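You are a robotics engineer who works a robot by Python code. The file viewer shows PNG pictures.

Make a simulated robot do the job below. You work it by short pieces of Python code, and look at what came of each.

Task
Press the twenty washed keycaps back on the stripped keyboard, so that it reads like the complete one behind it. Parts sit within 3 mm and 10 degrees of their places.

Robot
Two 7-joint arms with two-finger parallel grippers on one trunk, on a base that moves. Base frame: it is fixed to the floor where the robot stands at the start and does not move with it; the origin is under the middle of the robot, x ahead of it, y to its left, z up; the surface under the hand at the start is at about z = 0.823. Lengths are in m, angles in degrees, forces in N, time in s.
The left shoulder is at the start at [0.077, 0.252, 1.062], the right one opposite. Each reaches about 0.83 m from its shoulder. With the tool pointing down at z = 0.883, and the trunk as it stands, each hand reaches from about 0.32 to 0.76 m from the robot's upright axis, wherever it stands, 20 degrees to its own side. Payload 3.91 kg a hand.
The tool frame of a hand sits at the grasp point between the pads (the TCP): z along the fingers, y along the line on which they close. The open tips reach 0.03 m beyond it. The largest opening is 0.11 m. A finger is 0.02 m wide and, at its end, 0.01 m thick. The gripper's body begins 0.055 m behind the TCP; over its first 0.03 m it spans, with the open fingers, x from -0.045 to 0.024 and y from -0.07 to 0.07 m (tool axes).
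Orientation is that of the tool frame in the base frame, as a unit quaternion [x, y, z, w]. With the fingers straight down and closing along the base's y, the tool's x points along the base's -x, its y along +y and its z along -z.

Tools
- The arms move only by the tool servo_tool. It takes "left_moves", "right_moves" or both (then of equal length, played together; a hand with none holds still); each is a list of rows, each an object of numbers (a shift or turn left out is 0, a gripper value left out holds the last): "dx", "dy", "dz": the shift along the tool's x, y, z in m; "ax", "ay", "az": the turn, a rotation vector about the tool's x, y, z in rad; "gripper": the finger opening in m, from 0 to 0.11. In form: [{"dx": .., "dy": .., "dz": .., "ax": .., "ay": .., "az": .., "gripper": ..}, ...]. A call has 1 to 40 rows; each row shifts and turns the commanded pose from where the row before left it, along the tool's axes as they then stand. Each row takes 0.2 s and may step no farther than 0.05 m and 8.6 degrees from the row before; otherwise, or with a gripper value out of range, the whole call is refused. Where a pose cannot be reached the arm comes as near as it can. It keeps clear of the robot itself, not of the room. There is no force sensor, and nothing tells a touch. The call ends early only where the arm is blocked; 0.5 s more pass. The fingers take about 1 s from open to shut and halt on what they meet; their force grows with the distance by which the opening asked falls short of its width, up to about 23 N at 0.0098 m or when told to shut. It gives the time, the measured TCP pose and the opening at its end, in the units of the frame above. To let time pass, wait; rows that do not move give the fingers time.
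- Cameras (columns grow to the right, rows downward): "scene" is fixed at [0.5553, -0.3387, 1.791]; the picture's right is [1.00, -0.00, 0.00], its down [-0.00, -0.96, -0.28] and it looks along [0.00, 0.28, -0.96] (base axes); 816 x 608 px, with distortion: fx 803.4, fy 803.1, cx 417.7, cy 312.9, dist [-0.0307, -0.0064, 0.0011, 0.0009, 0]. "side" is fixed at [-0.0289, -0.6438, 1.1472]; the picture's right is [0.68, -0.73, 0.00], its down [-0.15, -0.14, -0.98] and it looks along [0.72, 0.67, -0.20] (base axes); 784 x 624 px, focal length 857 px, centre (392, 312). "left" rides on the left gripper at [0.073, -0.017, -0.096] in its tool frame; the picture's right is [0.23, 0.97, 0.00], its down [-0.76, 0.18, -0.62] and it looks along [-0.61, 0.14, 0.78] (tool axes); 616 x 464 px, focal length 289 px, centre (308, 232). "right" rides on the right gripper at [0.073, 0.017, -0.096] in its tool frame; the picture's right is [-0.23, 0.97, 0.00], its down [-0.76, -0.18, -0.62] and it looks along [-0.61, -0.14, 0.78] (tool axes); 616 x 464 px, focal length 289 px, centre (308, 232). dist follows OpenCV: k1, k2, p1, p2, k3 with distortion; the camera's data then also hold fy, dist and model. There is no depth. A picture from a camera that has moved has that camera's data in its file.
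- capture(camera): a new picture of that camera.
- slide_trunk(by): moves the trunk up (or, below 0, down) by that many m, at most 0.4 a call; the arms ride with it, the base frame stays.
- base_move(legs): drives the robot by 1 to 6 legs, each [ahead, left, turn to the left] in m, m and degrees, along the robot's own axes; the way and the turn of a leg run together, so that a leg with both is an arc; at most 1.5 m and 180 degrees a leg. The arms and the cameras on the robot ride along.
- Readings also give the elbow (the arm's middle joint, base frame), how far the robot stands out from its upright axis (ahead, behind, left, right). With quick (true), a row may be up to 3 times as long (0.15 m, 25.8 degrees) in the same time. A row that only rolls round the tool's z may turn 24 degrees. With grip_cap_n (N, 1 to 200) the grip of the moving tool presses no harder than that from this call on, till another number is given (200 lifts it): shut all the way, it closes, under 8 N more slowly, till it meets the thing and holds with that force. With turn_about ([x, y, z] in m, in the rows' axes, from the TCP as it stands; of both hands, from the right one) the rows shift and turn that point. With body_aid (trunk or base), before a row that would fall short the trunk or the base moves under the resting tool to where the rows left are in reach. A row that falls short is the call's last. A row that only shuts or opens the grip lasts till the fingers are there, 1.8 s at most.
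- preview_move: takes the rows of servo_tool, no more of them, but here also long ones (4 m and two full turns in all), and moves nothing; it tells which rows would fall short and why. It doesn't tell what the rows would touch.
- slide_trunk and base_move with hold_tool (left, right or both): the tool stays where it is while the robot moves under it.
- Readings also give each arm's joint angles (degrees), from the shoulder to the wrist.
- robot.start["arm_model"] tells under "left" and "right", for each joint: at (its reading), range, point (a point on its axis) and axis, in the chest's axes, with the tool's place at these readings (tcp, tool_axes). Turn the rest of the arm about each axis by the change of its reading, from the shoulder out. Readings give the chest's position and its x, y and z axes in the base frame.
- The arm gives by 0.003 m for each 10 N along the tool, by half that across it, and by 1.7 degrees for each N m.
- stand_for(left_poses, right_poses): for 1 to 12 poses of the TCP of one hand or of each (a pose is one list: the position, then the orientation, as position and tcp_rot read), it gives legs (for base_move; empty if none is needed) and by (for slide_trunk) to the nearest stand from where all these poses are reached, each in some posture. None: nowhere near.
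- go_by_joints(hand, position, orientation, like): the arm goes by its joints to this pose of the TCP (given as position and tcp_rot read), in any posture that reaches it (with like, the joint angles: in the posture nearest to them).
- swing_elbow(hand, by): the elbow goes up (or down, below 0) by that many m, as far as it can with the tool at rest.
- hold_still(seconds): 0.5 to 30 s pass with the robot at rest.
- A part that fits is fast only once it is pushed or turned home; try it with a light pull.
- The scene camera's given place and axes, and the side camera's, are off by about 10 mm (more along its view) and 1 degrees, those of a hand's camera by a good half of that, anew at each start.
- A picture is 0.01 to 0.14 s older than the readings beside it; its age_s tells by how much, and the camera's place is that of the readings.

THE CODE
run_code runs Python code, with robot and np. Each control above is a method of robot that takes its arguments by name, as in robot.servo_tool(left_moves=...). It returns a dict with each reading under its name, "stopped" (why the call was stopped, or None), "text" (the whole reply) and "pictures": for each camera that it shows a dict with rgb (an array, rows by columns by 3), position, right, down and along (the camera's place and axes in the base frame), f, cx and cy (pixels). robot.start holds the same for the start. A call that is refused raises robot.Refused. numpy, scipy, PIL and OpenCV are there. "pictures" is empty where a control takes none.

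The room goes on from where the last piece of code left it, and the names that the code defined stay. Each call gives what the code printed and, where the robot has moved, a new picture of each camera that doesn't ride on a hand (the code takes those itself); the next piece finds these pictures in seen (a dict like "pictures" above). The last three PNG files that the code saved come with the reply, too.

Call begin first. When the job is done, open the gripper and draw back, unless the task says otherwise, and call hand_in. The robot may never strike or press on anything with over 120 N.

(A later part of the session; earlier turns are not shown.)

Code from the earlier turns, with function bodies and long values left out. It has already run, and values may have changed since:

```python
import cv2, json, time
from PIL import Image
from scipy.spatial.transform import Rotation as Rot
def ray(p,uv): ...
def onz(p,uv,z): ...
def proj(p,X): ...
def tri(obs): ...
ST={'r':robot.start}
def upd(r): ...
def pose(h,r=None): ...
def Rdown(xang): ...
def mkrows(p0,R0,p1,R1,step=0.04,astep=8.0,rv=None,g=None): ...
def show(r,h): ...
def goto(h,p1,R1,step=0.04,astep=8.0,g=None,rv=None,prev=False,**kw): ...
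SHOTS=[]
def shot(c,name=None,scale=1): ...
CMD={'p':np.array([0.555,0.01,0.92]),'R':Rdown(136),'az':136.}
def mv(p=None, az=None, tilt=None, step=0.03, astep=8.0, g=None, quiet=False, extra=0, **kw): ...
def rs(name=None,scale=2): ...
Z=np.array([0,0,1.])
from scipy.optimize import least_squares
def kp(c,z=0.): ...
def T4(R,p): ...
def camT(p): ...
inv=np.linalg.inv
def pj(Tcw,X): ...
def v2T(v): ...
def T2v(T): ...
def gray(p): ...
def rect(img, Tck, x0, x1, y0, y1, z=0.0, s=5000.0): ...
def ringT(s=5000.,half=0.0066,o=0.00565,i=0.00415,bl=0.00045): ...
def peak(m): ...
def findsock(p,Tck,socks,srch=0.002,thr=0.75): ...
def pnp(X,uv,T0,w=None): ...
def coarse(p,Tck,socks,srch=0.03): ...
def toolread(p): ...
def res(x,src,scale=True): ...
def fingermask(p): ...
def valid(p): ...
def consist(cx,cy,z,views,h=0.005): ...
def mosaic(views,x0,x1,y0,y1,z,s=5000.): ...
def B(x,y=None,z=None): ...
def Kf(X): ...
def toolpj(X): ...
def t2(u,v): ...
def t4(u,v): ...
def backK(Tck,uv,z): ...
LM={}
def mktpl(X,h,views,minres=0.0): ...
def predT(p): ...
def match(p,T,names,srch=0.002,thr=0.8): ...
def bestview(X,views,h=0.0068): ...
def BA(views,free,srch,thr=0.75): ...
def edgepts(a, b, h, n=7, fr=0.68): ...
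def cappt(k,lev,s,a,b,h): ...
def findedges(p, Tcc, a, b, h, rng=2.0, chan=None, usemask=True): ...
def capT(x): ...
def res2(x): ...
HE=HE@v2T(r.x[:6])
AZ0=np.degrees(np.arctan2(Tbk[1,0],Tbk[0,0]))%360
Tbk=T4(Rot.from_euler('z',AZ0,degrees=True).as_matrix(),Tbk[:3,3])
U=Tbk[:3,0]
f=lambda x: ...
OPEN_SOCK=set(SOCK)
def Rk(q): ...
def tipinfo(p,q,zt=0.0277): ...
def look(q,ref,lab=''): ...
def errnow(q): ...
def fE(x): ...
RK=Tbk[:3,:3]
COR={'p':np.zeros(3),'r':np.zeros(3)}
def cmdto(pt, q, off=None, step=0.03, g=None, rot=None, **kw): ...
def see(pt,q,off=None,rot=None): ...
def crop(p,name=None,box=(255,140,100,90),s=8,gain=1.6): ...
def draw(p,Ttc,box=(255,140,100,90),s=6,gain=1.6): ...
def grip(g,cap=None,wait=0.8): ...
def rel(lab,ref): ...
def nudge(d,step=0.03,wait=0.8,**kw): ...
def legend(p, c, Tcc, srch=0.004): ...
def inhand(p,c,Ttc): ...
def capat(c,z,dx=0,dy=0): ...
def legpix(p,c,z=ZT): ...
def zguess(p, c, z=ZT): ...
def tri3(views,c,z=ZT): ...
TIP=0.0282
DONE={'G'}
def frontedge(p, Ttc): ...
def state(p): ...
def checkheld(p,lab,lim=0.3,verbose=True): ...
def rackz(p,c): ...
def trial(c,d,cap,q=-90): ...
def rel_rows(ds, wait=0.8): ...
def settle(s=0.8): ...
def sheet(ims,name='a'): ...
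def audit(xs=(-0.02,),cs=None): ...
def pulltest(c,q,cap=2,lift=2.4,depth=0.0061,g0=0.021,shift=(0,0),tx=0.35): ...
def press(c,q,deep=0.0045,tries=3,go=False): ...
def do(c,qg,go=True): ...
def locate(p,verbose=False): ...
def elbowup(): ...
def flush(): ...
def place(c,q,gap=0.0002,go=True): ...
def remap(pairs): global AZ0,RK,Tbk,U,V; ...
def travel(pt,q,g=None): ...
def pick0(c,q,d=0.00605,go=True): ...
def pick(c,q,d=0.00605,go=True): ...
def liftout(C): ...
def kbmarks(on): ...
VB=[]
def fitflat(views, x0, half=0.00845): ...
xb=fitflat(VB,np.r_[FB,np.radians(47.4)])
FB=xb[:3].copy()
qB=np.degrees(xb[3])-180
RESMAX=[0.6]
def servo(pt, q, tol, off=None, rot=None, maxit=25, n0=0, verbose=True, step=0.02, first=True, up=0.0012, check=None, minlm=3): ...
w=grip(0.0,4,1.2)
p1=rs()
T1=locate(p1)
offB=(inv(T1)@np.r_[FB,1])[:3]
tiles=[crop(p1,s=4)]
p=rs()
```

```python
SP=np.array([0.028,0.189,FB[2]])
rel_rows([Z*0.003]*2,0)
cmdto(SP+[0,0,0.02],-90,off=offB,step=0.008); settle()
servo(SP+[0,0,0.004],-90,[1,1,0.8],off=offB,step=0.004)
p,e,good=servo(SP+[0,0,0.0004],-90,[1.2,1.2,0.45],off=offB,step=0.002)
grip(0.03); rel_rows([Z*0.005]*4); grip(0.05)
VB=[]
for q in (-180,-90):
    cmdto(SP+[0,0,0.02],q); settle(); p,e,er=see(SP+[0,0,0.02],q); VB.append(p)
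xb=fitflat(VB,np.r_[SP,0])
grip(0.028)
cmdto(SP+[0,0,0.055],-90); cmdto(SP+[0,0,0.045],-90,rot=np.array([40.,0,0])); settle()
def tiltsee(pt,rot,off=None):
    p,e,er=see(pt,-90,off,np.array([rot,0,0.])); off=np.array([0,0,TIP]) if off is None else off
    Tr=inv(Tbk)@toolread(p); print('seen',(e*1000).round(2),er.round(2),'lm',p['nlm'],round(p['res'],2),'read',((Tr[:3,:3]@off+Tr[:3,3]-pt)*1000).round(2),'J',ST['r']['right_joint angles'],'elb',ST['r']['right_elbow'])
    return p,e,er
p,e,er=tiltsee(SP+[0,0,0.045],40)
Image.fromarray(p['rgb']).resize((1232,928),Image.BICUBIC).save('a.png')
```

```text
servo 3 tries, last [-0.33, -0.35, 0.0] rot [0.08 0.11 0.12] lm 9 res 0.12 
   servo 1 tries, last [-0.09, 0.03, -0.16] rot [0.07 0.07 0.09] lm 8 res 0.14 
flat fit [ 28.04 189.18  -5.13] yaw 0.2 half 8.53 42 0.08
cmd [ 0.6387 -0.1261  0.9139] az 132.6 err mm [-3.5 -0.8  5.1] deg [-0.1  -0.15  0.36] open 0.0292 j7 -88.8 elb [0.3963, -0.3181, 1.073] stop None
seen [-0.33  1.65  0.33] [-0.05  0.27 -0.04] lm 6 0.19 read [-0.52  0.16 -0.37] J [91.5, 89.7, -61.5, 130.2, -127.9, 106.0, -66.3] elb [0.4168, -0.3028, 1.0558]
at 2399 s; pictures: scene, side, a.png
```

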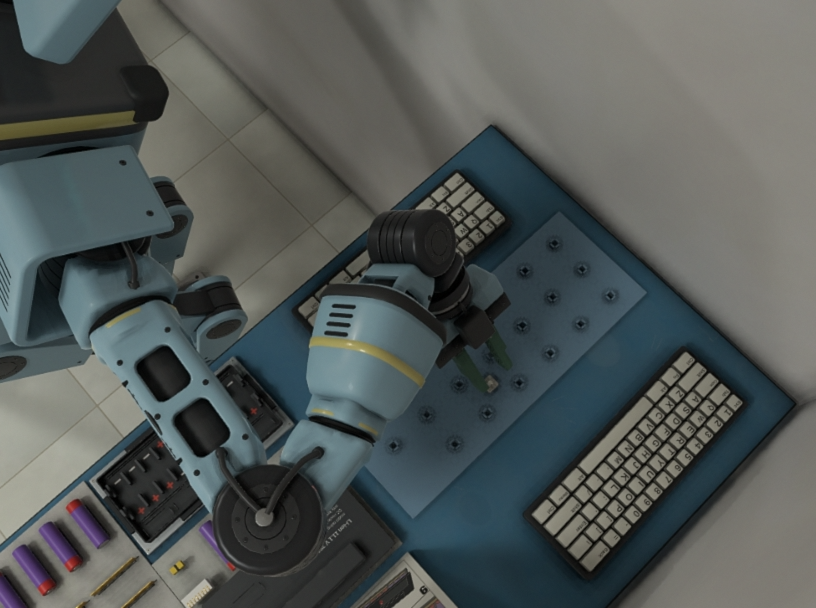

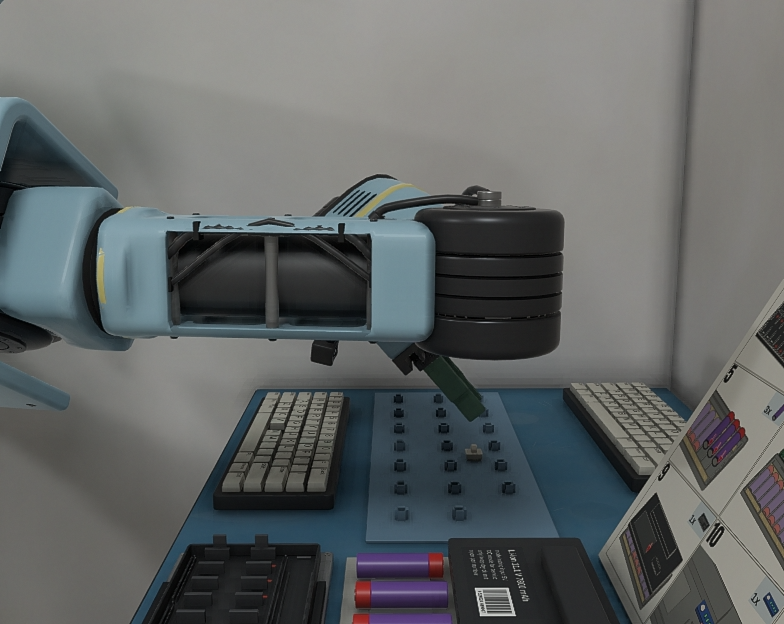

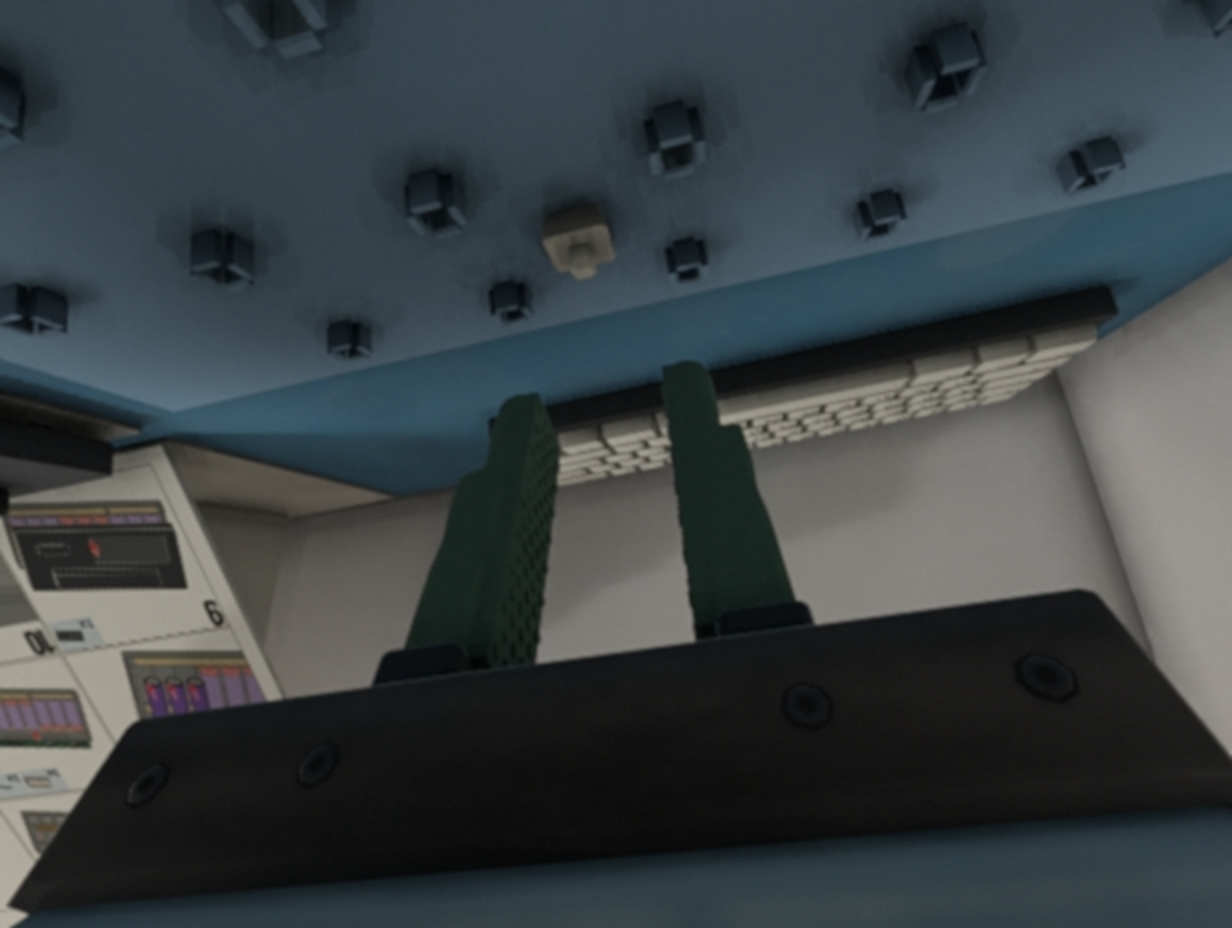

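```python
ZP=xb[2]-0.008
def Tup(x): return T4(Rot.from_rotvec([0,0,x[3]]).as_matrix()@Rot.from_rotvec([np.pi,0,0]).as_matrix(),[x[0],x[1],x[2]-0.008])  # cap frame (origin: centre of the top), upside down
def wire(p,Tcc,box=(255,140,100,90),s=8,gain=1.8):
    a=crop(p,None,box,s,gain); P=lambda X:tuple(int(round(v)) for v in (pj(Tcc,X)[0]-box[:2]+0.5)*s-0.5)
    sq=[(-1,-1),(1,-1),(1,1),(-1,1)]
    for w,z in((0.0075,0),(0.0085,-0.008),(0.0032,-0.015)):
        for i in range(4): cv2.line(a,P([sq[i][0]*w,sq[i][1]*w,z]),P([sq[i-1][0]*w,sq[i-1][1]*w,z]),(255,0,0),1)
    return a
def readsee(pt,off=None):
    p=rs(); off=np.array([0,0,TIP]) if off is None else off
    Tr=inv(Tbk)@toolread(p); p['Tr']=Tr; return p,Tr[:3,:3]@off+Tr[:3,3]-pt
def sidecrop(pt,s=12,h=28):
    sd=shot('side'); uv=proj(sd,B(pt))[0]+[9,-3]; return crop(sd,None,(int(uv[0])-h,int(uv[1])-h,2*h,2*h),s,1.5)
R40=np.array([40.,0,0]); P1=np.array([xb[0],xb[1]+0.0002,ZP+0.0070])
for dz in (0.02,0.006):
    cmdto(P1+[0,0,dz],-90,rot=R40,step=0.008); settle(); p,e,er=tiltsee(P1+[0,0,dz],40)
Tr=inv(Tbk)@toolread(p)
Image.fromarray(np.hstack([wire(p,inv(Tr@HE)@Tup(xb)),wire(p,p['Tck']@Tup(xb))])).save('a.png'); Image.fromarray(sidecrop(P1)).save('b.png')
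```

```text
seen [0.4  0.63 1.18] [-0.26  0.31 -0.06] lm 5 0.06 read [-0.07 -1.15  0.93] J [88.5, 89.5, -63.6, 129.9, -130.6, 103.1, -63.9] elb [0.4141, -0.303, 1.0538]
seen [-0.32  1.34  1.5 ] [-0.25  0.38  0.02] lm 3 0.06 read [-0.66  0.37  0.88] J [87.0, 89.0, -64.6, 129.3, -132.2, 101.6, -62.8] elb [0.4173, -0.3048, 1.0467]
at 2402 s; pictures: scene, side, a.png, b.png
```

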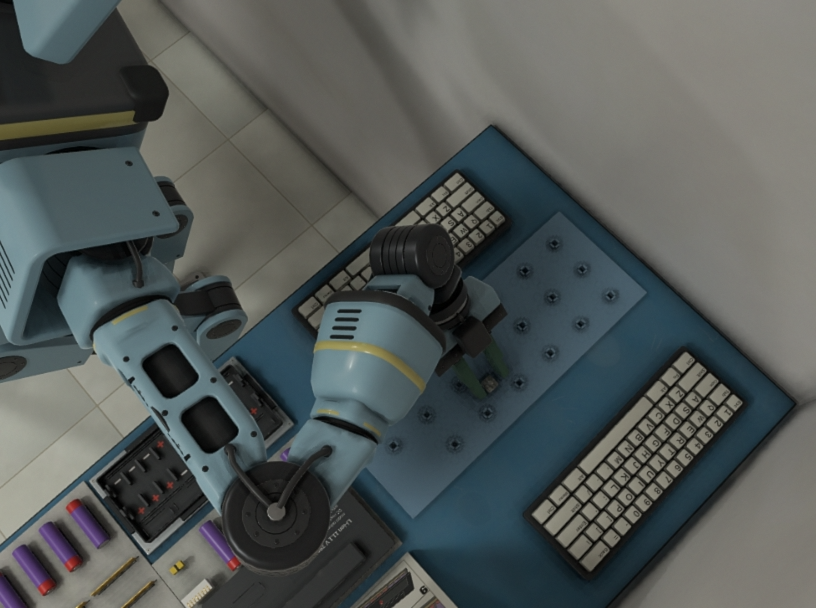

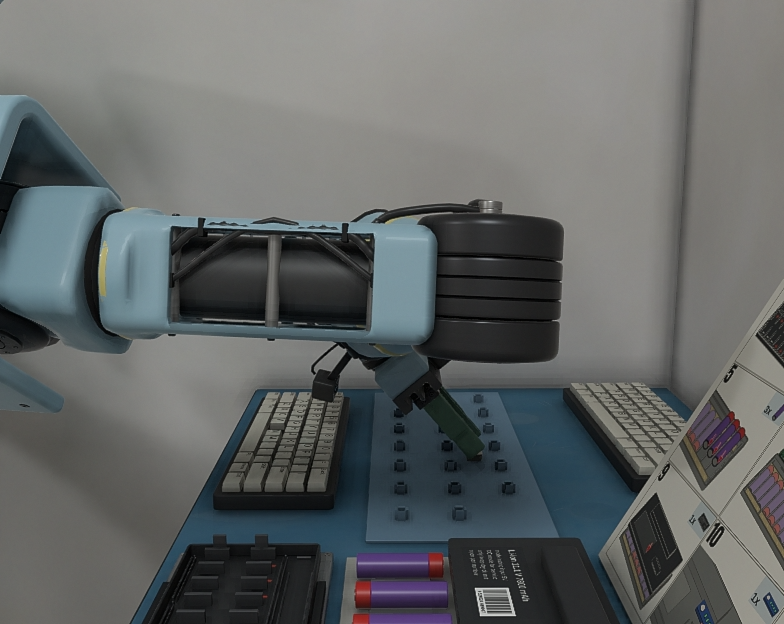

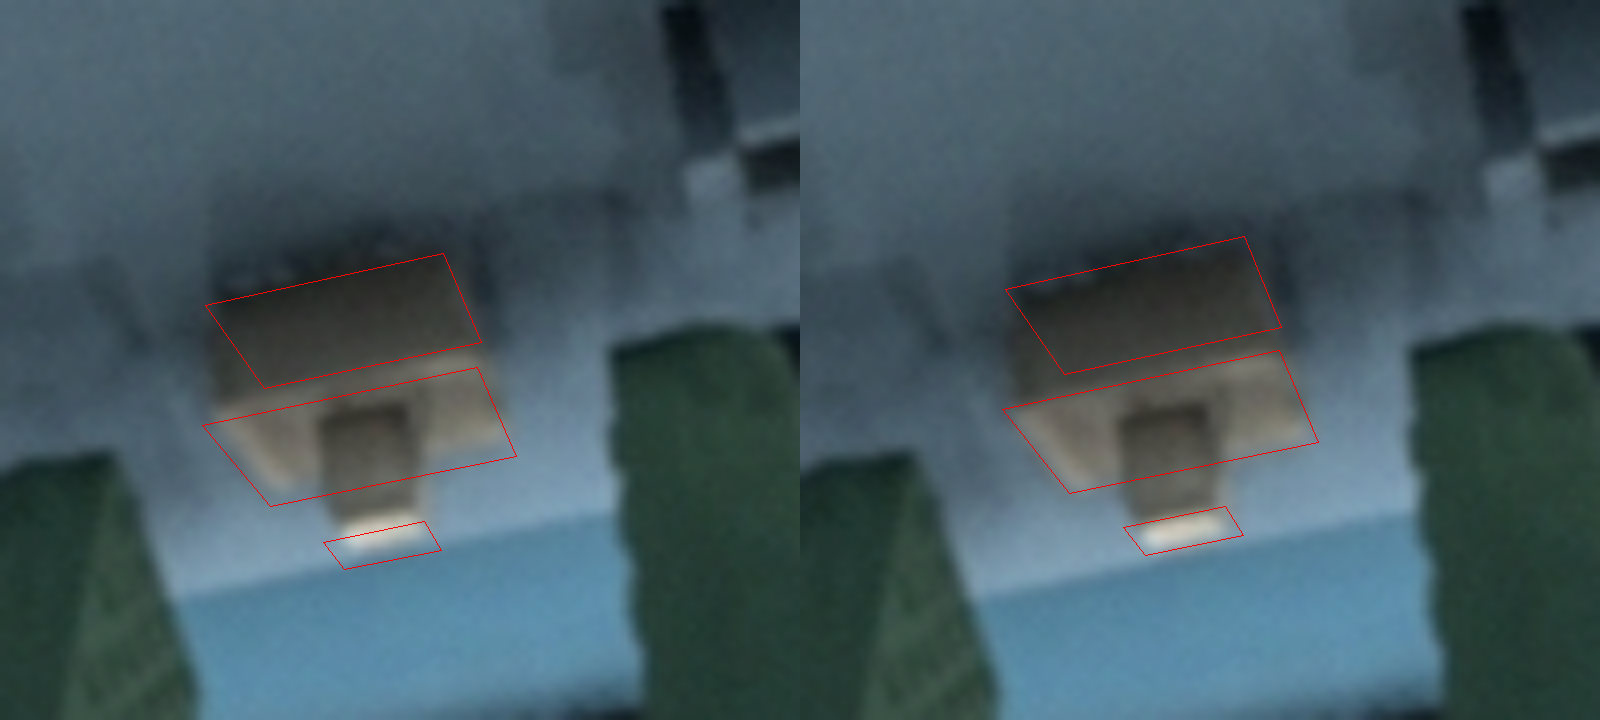

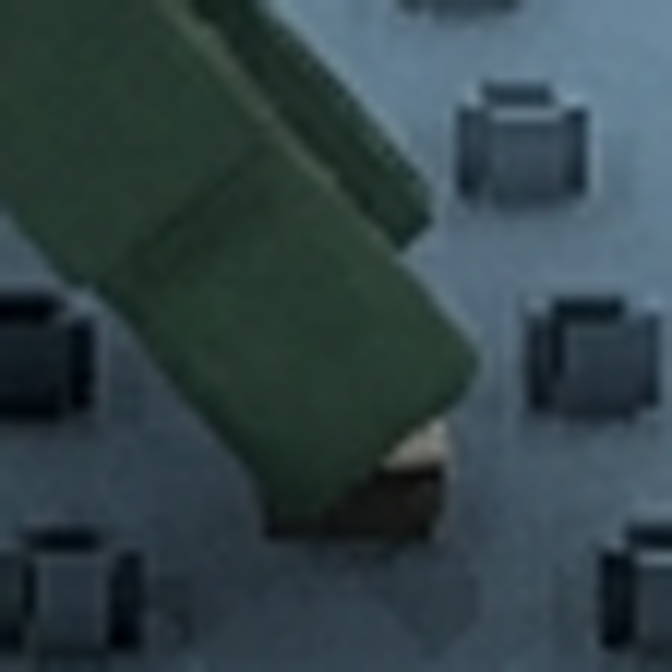

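```python
COR['p']=COR['p']+e
servo(P1+[0,0,0.0025],-90,[0.8,0.8,0.8],rot=R40,step=0.003,minlm=2)
p,e,good=servo(P1,-90,[0.6,0.6,0.35],rot=R40,step=0.003,minlm=2)
tiles=[wire(p,p['Tck']@Tup(xb),s=5)]; T0=p['Tkt']
w=grip(0.0,4,1.2); p1,e,er=tiltsee(P1,40); T1=p1['Tkt'] if p1['nlm']>=2 else T0
TtcB=inv(T1)@Tup(xb); TtcB[1,3]=0; print(w,TtcB[:3,3]*1000)
tiles.append(wire(p1,inv(HE)@TtcB,s=5))
rel_rows([Z*0.0015]*2); p=rs(); tiles.append(wire(p,inv(HE)@TtcB,s=5)); print(p['open'])
Image.fromarray(np.hstack(tiles)).save('a.png'); Image.fromarray(sidecrop(P1)).save('b.png')
```

```text
servo 1 tries, last [0.02, 0.11, 0.16] rot [-0.02  0.28 -0.08] lm 2 res 0.01 
   servo 1 tries, last [-0.06, 0.09, -0.08] rot [ 0.09  0.24 -0.05] lm 2 res 0.00 
seen [ 0.4  -0.44 -0.12] [ 0.07 -0.05  0.03] lm 3 0.02 read [-0.27 -1.41  0.57] J [86.1, 88.5, -65.2, 129.3, -133.3, 101.4, -62.1] elb [0.416, -0.2973, 1.0465]
0.0162 [ 4.2471  0.     33.6184]
0.0162
at 2409 s; pictures: scene, side, a.png, b.png
```

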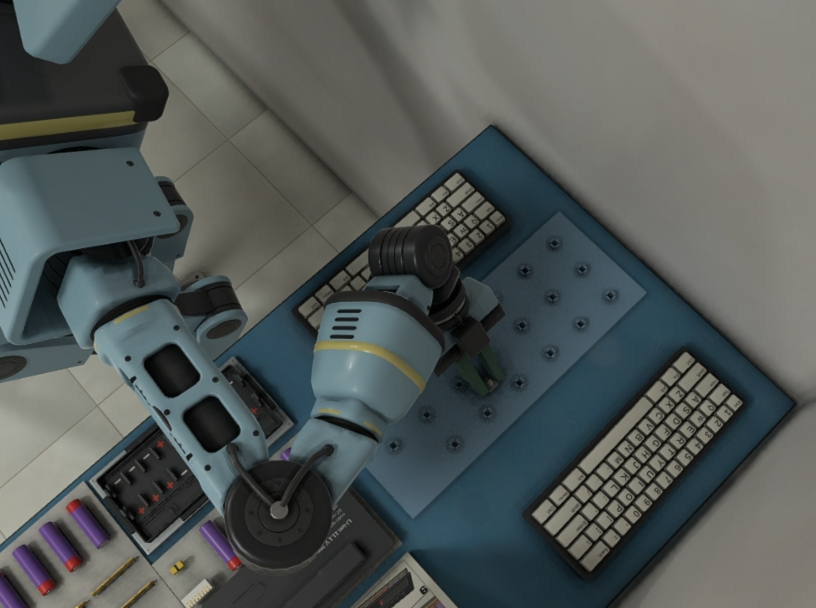

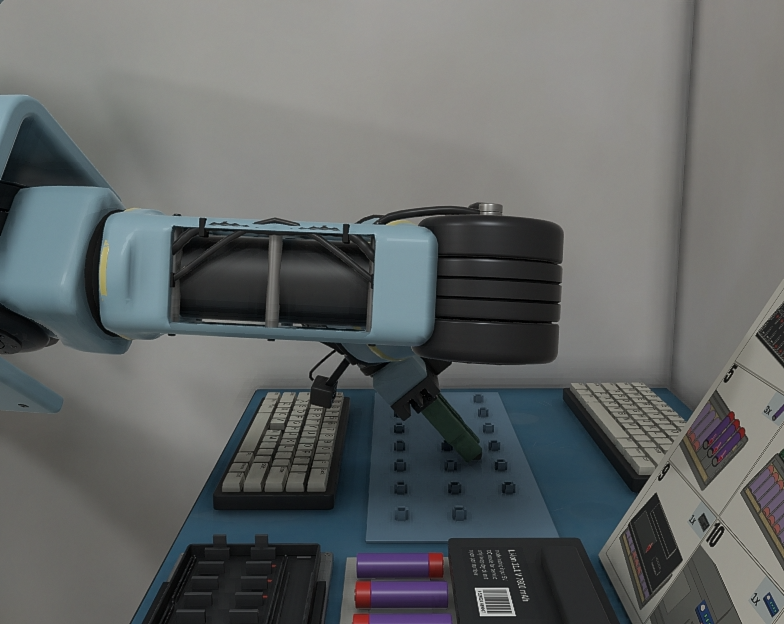

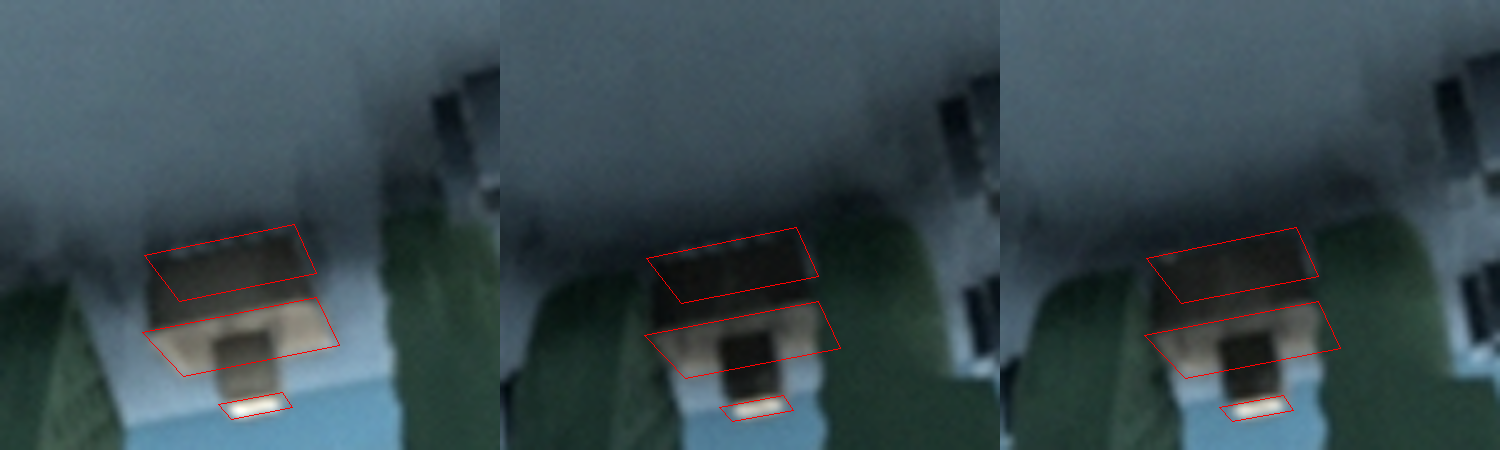

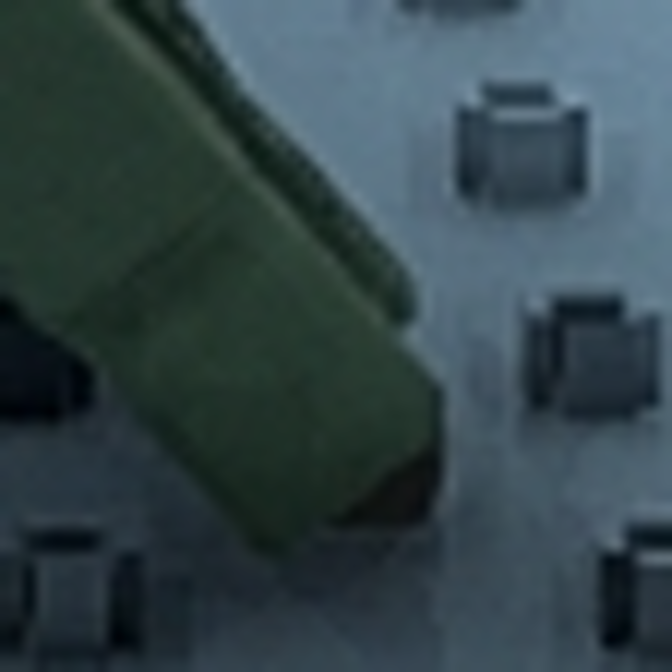

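```python
offc=(TtcB@[0,0,-0.004,1])[:3]          # centre of the cap's body
def roll(a0,a1,pt,off,Ttc,n=9):
    tl=[]
    for a in np.linspace(a0,a1,n+1)[1:]:
        cmdto(pt,-90,off=off,rot=np.array([a,0,0.]),step=0.004,astep=3.5); 
        if not 0.015<ST['r']['right_opening']<0.0172: raise RuntimeError('lost at %.0f'%a)
    settle(); p=rs(); print(a,'open',p['open'],'J',ST['r']['right_joint angles'],'elbow K',Kf(ST['r']['right_elbow']).round(3))
    return wire(p,inv(HE)@Ttc,s=5)
HOV=np.array([0.028,0.189,ZP+0.020])
cmdto(HOV,-90,off=offc,rot=R40,step=0.002); settle()
tiles=[roll(40,0,HOV,offc,TtcB,5),roll(0,-25,HOV,offc,TtcB,3),roll(-25,-47,HOV,offc,TtcB,3)]
p,e,er=tiltsee(HOV,-47,offc)
Image.fromarray(np.hstack(tiles)).save('a.png'); Image.fromarray(p['rgb']).resize((1232,928),Image.BICUBIC).save('b.png')
```

```text
0.0 open 0.0162 J [90.2, 94.6, -58.7, 107.2, -88.0, 88.3, -89.1] elbow K [0.334 0.164 0.235]
cmd [ 0.6446 -0.1329  0.8697] az 132.6 err mm [-1.2  2.6  2.9] deg [0.11 0.11 0.32] open 0.0162 j7 -100.6 elb [0.4069, -0.3106, 1.0628] stop None
-25.0 open 0.0162 J [88.8, 89.8, -58.8, 86.0, -66.0, 94.6, -105.7] elbow K [0.314 0.167 0.222]
-47.0 open 0.0162 J [86.3, 81.9, -58.9, 64.9, -51.1, 107.1, -116.4] elbow K [0.276 0.169 0.192]
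seen [ 0.73 -2.61 -0.67] [-0.01 -0.16  0.09] lm 13 0.18 read [ 0.34 -2.21 -1.24] J [86.3, 81.9, -58.9, 64.9, -51.1, 107.1, -116.4] elb [0.4428, -0.2793, 1.0287]
at 2425 s; pictures: scene, side, a.png, b.png
```

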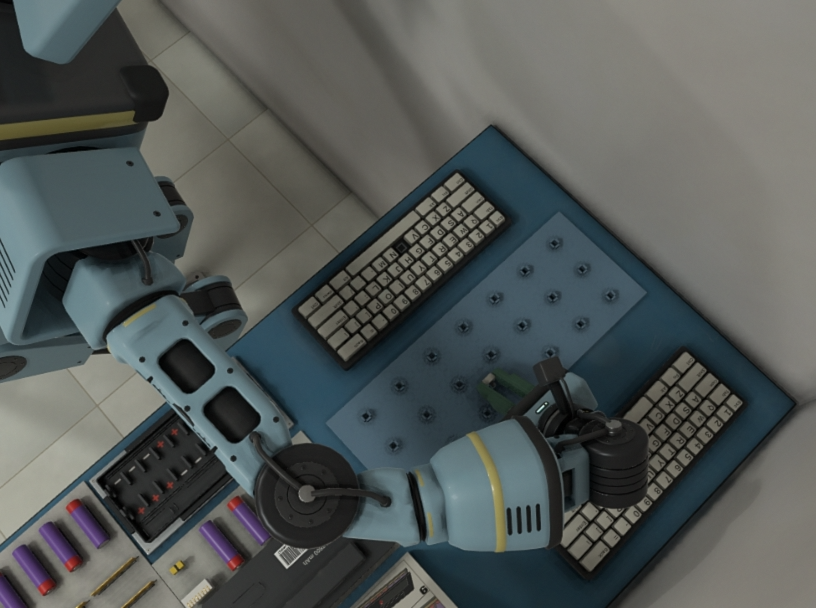

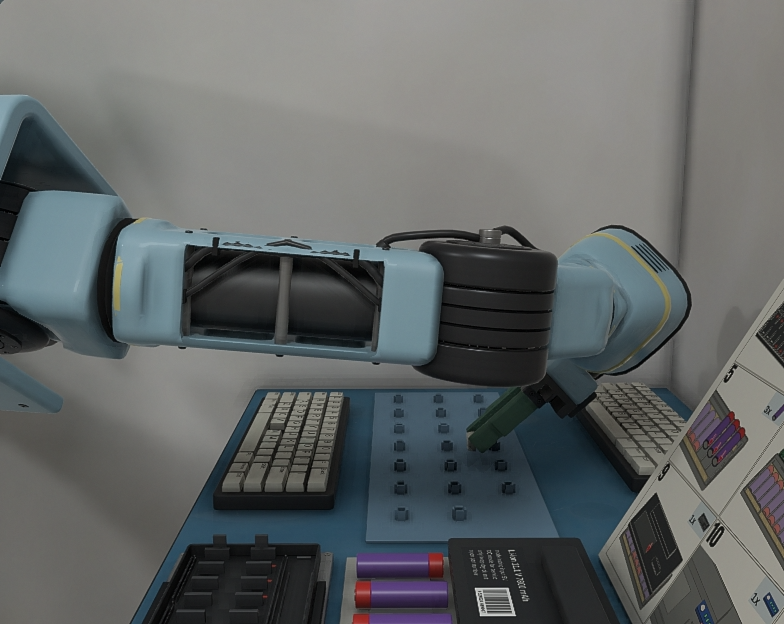

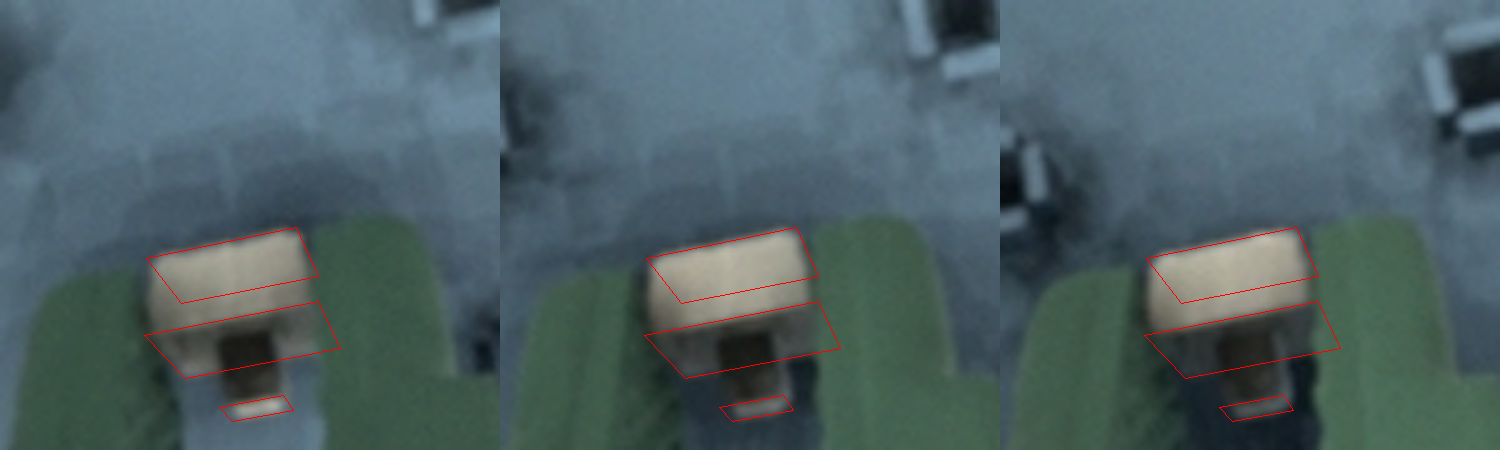

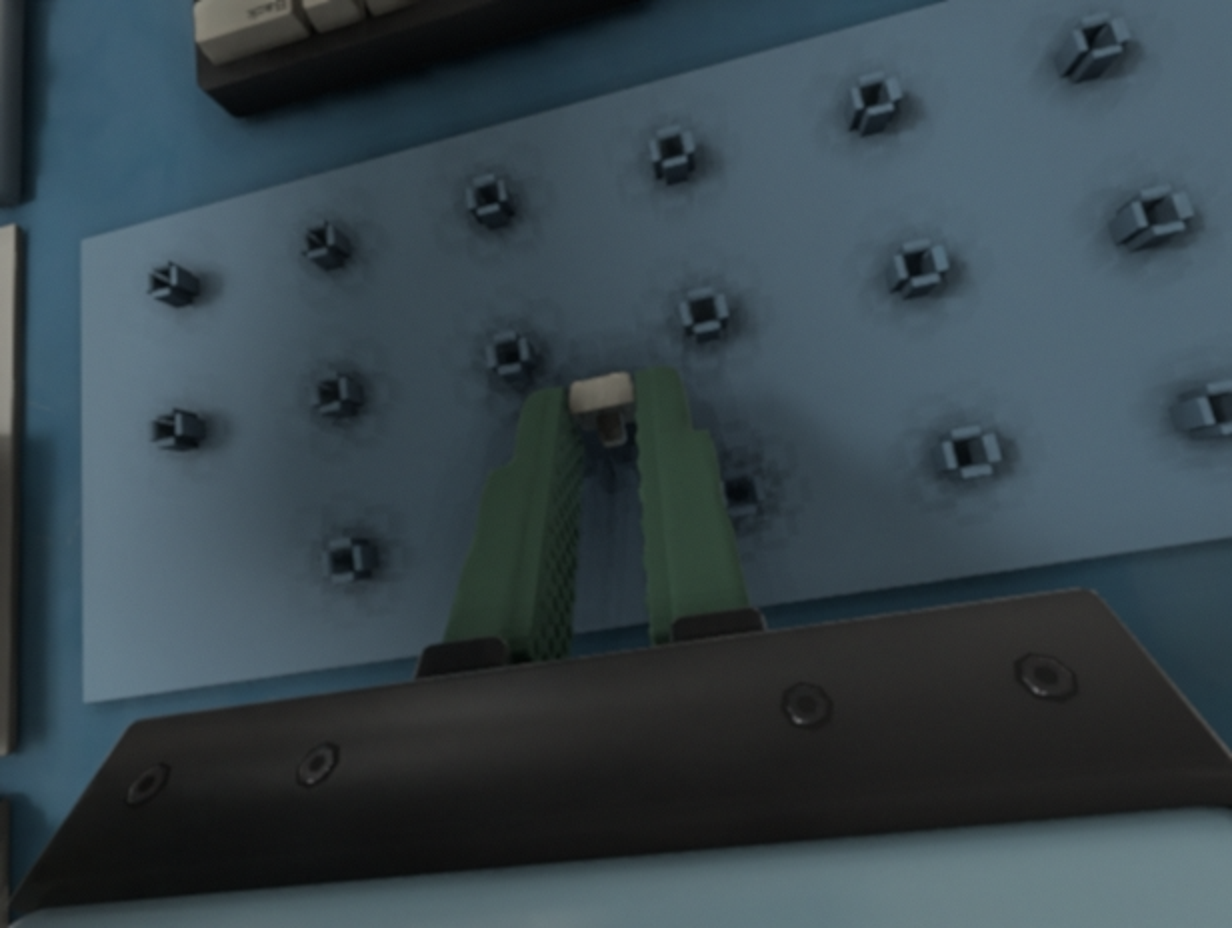

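```python
R47=np.array([-47.,0,0]); COR['p']=COR['p']+e
LAY=np.array([0.028,0.189,ZP+0.0086])
servo(LAY+[0,0,0.004],-90,[1,1,0.8],off=offc,rot=R47,step=0.003)
p,e,good=servo(LAY,-90,[1.2,1.2,0.35],off=offc,rot=R47,step=0.002)
tiles=[wire(p,inv(HE)@TtcB,s=5)]; Tlay=p['Tkt']@TtcB
grip(0.028); p=rs(); locate(p); tiles.append(wire(p,p['Tck']@Tlay,s=5))
rel_rows([Z*0.003]*2+[Z*0.006]*3); p=rs(); locate(p); tiles.append(wire(p,p['Tck']@Tlay,box=(255,115,100,90),s=5)); LV=[p]
Image.fromarray(np.hstack(tiles)).save('a.png'); Image.fromarray(sidecrop(LAY,16,20)).save('b.png'); print(Tlay)
```

```text
servo 1 tries, last [-0.01, 0.64, -0.76] rot [-0.01 -0.21  0.12] lm 12 res 0.16 
   servo 2 tries, last [0.19, 0.8, 0.17] rot [ 0.03 -0.2   0.1 ] lm 13 res 0.20 
[[ 1.     -0.0004  0.001   0.0272]
 [ 0.001  -0.0515 -0.9987  0.1848]
 [ 0.0004  0.9987 -0.0515 -0.0049]
 [ 0.      0.      0.      1.    ]]
at 2433 s; pictures: scene, side, a.png, b.png
```

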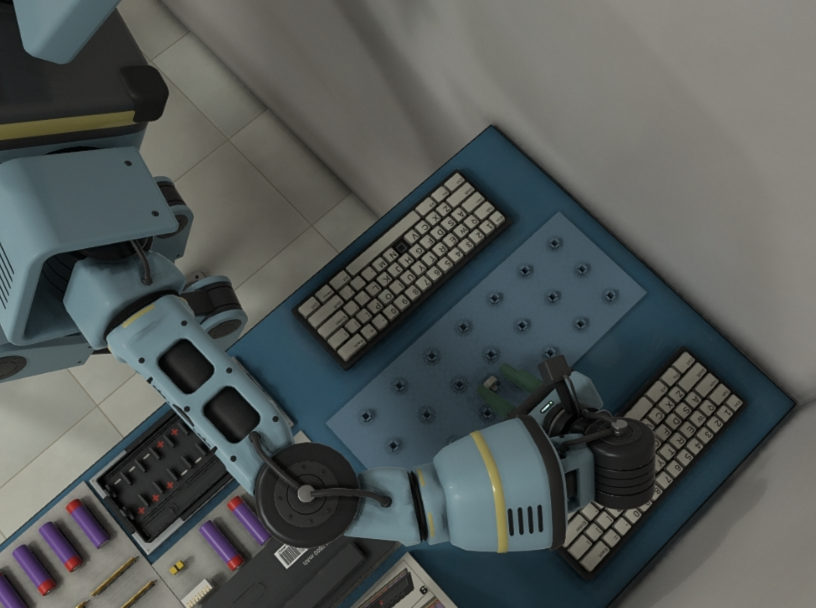

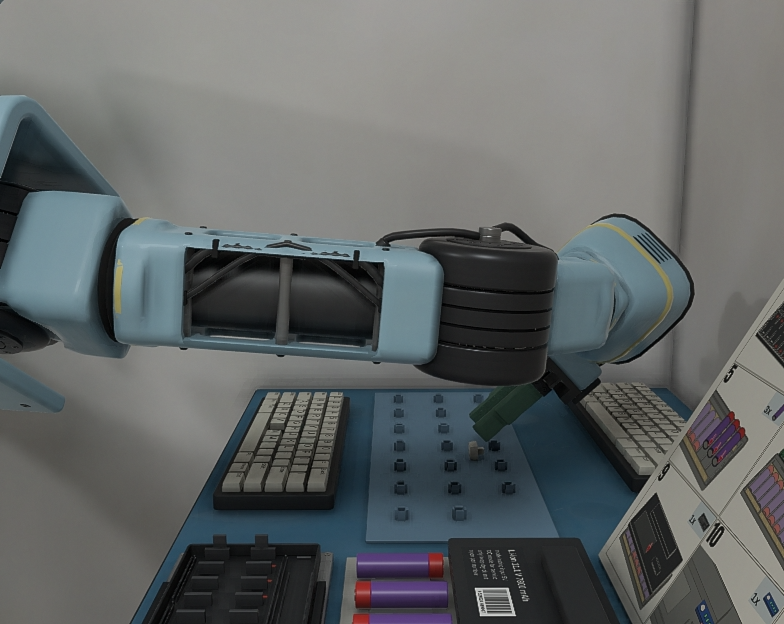

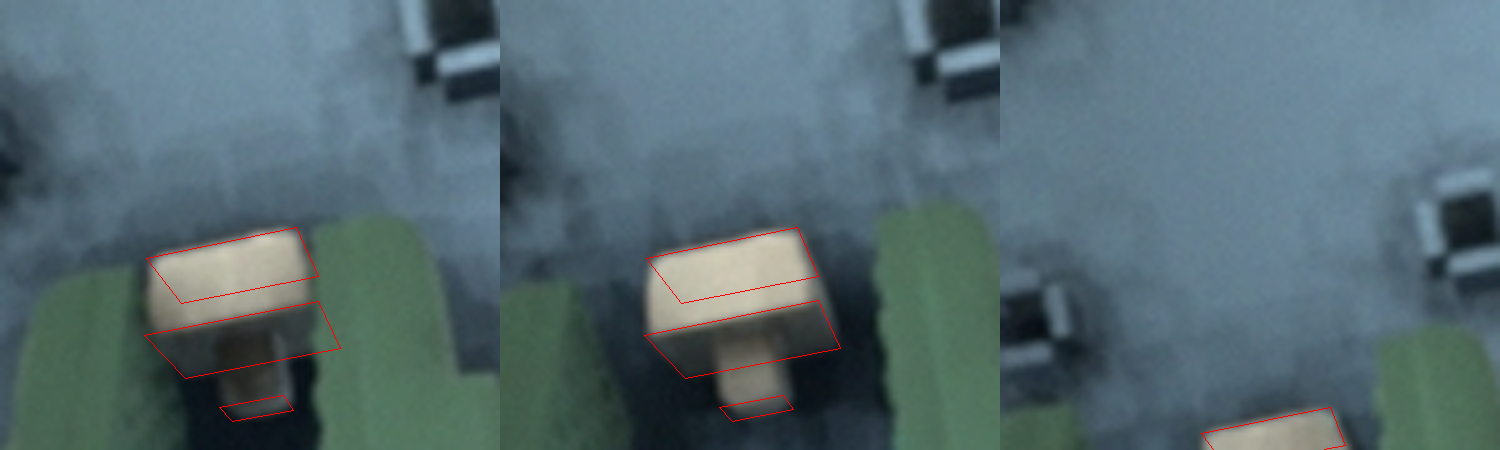

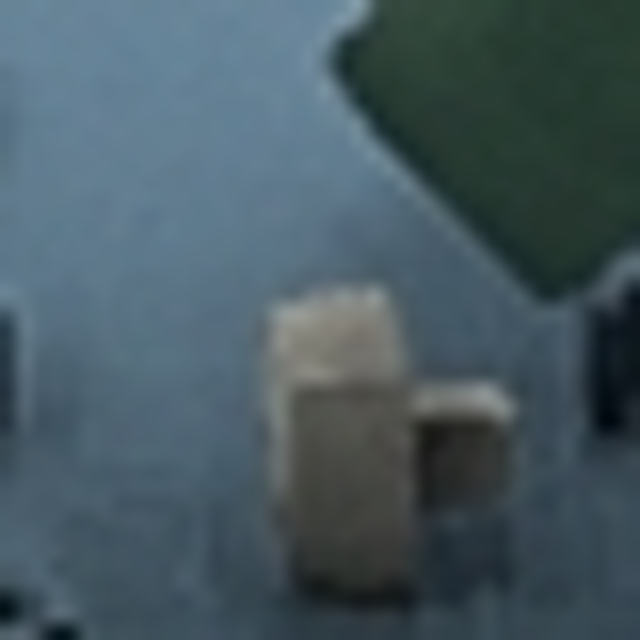

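```python
HI=np.array([0.0272,0.1913,0.032])
cmdto(HI,-90,rot=R47,step=0.008)
for a in np.linspace(-47,45,5)[1:]: cmdto(HI,-90,rot=np.array([a,0,0.]),astep=6)
settle(); p,e,er=tiltsee(HI,45); COR['p']=COR['p']+e
R45=np.array([45.,0,0]); P2=np.array([0.0272,0.1913,-0.0054])
Tside=T4(Rot.from_rotvec([np.pi/2,0,0]).as_matrix(),[0.0272,0.1850,ZP+0.0085])
cmdto(P2+[0,0,0.02],-90,rot=R45,step=0.006); settle(); p,e,er=tiltsee(P2+[0,0,0.02],45); COR['p']=COR['p']+e*0.7
a=wire(p,p['Tck']@Tside,box=(255,110,100,90))
cmdto(P2+[0,0,0.008],-90,rot=R45,step=0.004); settle(); p,e,er=tiltsee(P2+[0,0,0.008],45)
Image.fromarray(np.hstack([a,wire(p,p['Tck']@Tside)])).save('a.png'); Image.fromarray(sidecrop(LAY,12,28)).save('b.png')
```

```text
cmd [ 0.6346 -0.1198  0.8919] az 132.6 err mm [-1.1  0.1  3.9] deg [ 0.01 -0.28  0.35] open 0.0282 j7 -75.1 elb [0.3978, -0.3139, 1.0732] stop None
seen [-0.84  2.16 -0.73] [-0.3   0.26  0.32] lm 6 0.19 read [-0.58  0.64 -0.59] J [80.9, 88.2, -54.9, 131.2, -135.0, 107.6, -64.6] elb [0.4189, -0.2991, 1.0452]
seen [ 0.97 -0.34  0.37] [-0.2   0.31  0.26] lm 3 0.01 read [ 0.34 -1.55  0.31] J [79.1, 87.8, -56.2, 131.3, -136.8, 106.4, -62.6] elb [0.4203, -0.2986, 1.0425]
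seen [ 0.59  0.27 -0.39] [-0.25  0.36  0.36] lm 3 0.05 read [ 0.61 -0.47  0.4 ] J [77.7, 87.4, -57.2, 130.7, -138.2, 105.1, -61.6] elb [0.4248, -0.3003, 1.041]
at 2443 s; pictures: scene, side, a.png, b.png
```

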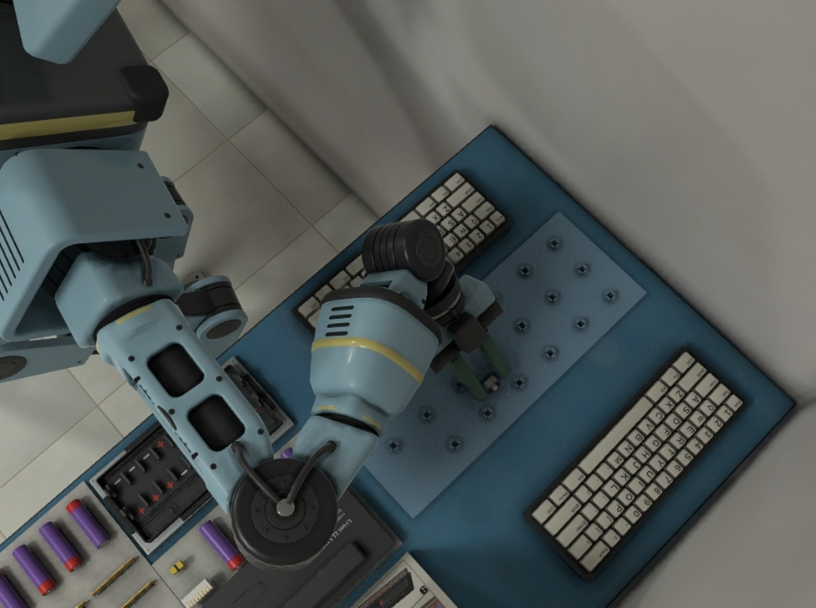

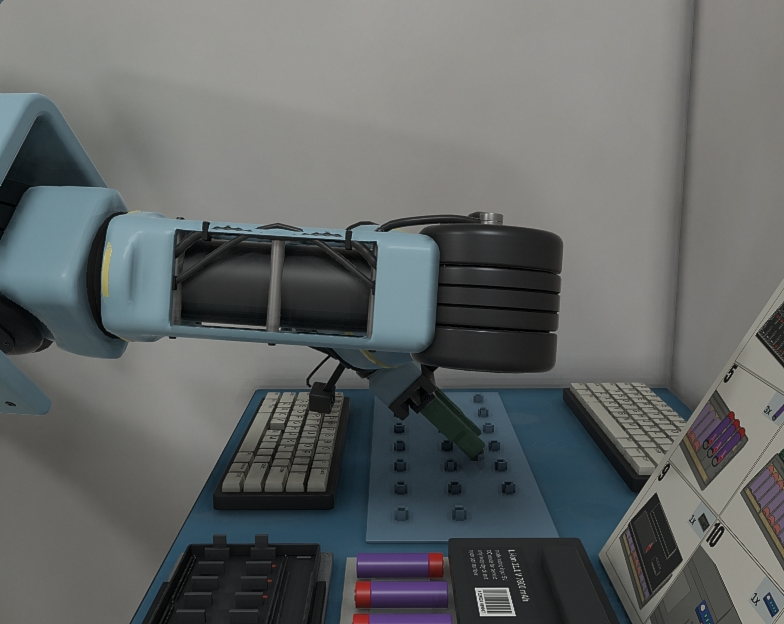

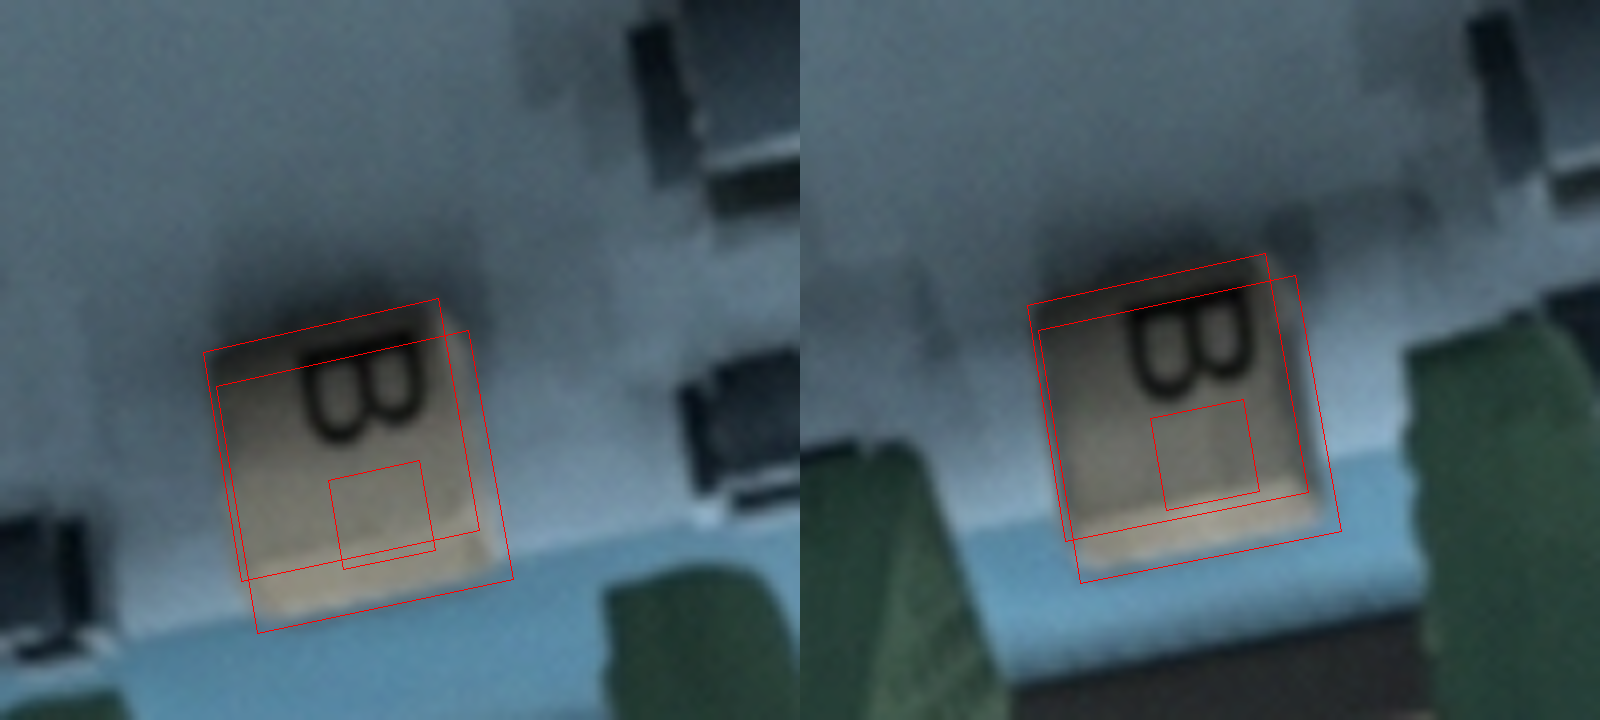

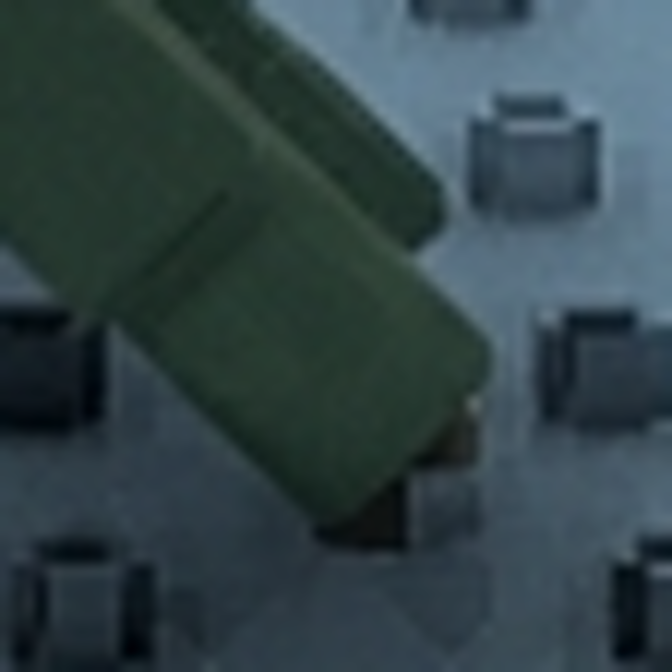

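```python
P2=np.array([0.0272,0.1922,-0.0053]); COR['p']=COR['p']+e*0.5
RZ90=T4(Rot.from_euler('z',90,degrees=True).as_matrix(),[0,0,0])
servo(P2+[0,0,0.003],-90,[0.8,0.8,0.8],rot=R45,step=0.003,minlm=1)
p,e,good=servo(P2,-90,[0.7,0.6,0.4],rot=R45,step=0.003,minlm=1)
print(legend(p,'B',p['Tck']@Tside@RZ90)); T0=p['Tkt']
w=grip(0.0,4,1.2); p1,e,er=tiltsee(P2,45); T1=p1['Tkt'] if p1['nlm']>=2 else T0
TtcB=inv(T1)@Tside@RZ90
o,lg=inhand(p1,'B',TtcB); print(w,TtcB[:3,3]*1000,o*1000,lg); TtcB[:3,3]=o
tiles=[wire(p1,inv(HE)@TtcB,s=4)]
rel_rows([Z*0.0015]*2); p=rs(); tiles.append(wire(p,inv(HE)@TtcB,s=4)); o,lg=inhand(p,'B',TtcB); print(p['open'],lg)
assert abs(lg[0])<0.4 and abs(lg[1])<0.4
offc=(TtcB@[0,0,-0.004,1])[:3]
HOV=np.array([0.028,0.189,ZP+0.025])
cmdto(HOV,-90,off=offc,rot=R45,step=0.002); settle()
roll(45,0,HOV,offc,TtcB,5); p=SHOTS[-1]; print(inhand(p,'B',TtcB)[1]); tiles.append(wire(p,inv(HE)@TtcB,s=4))
roll(0,-45,HOV,offc,TtcB,5); p,e,er=tiltsee(HOV,-45,offc); print(inhand(p,'B',TtcB)[1]); tiles.append(wire(p,inv(HE)@TtcB,s=4))
print(p['Tkt']@TtcB)
Image.fromarray(np.hstack(tiles)).save('a.png'); Image.fromarray(sidecrop(HOV,14,24)).save('b.png')
```

```text
servo 1 tries, last [-0.09, 0.1, -0.26] rot [-0.07  0.33  0.24] lm 2 res 0.01 
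   servo 6 tries, last [-0.18, 0.53, -0.08] rot [-0.11  0.24  0.25] lm 1 res 0.00 
[-0.5117 -0.4184  0.9291]
seen [ 0.28 -1.14 -1.15] [ 0.25  0.16 -0.02] lm 0 0.0 read [ 0.28 -1.14 -1.15] J [76.8, 86.6, -57.7, 130.1, -139.5, 105.0, -60.9] elb [0.4235, -0.2946, 1.0377]
0.016 [ 4.8108 -0.4994 22.5742] [ 5.0703  0.0745 22.8383] [-0.3678  0.5754  0.9349]
0.016 [-0.0175 -0.0106  0.9336]
0.0 open 0.016 J [81.7, 94.7, -51.0, 106.4, -87.5, 87.3, -89.7] elbow K [0.334 0.164 0.238]
[0.0613 0.0146 0.9547]
-45.0 open 0.016 J [79.8, 82.4, -50.4, 67.7, -53.3, 106.5, -114.4] elbow K [0.282 0.171 0.191]
seen [-0.46 -2.47  0.22] [-0.16 -0.03  0.22] lm 13 0.17 read [-0.64 -1.88 -0.35] J [79.8, 82.4, -50.4, 67.7, -53.3, 106.5, -114.4] elb [0.4397, -0.2847, 1.0276]
[0.0509 0.0245 0.9569]
[[-0.0081 -1.     -0.0049  0.0275]
 [ 1.     -0.0081  0.0009  0.1865]
 [-0.001  -0.0049  1.      0.0161]
 [ 0.      0.      0.      1.    ]]
at 2471 s; pictures: scene, side, a.png, b.png
```

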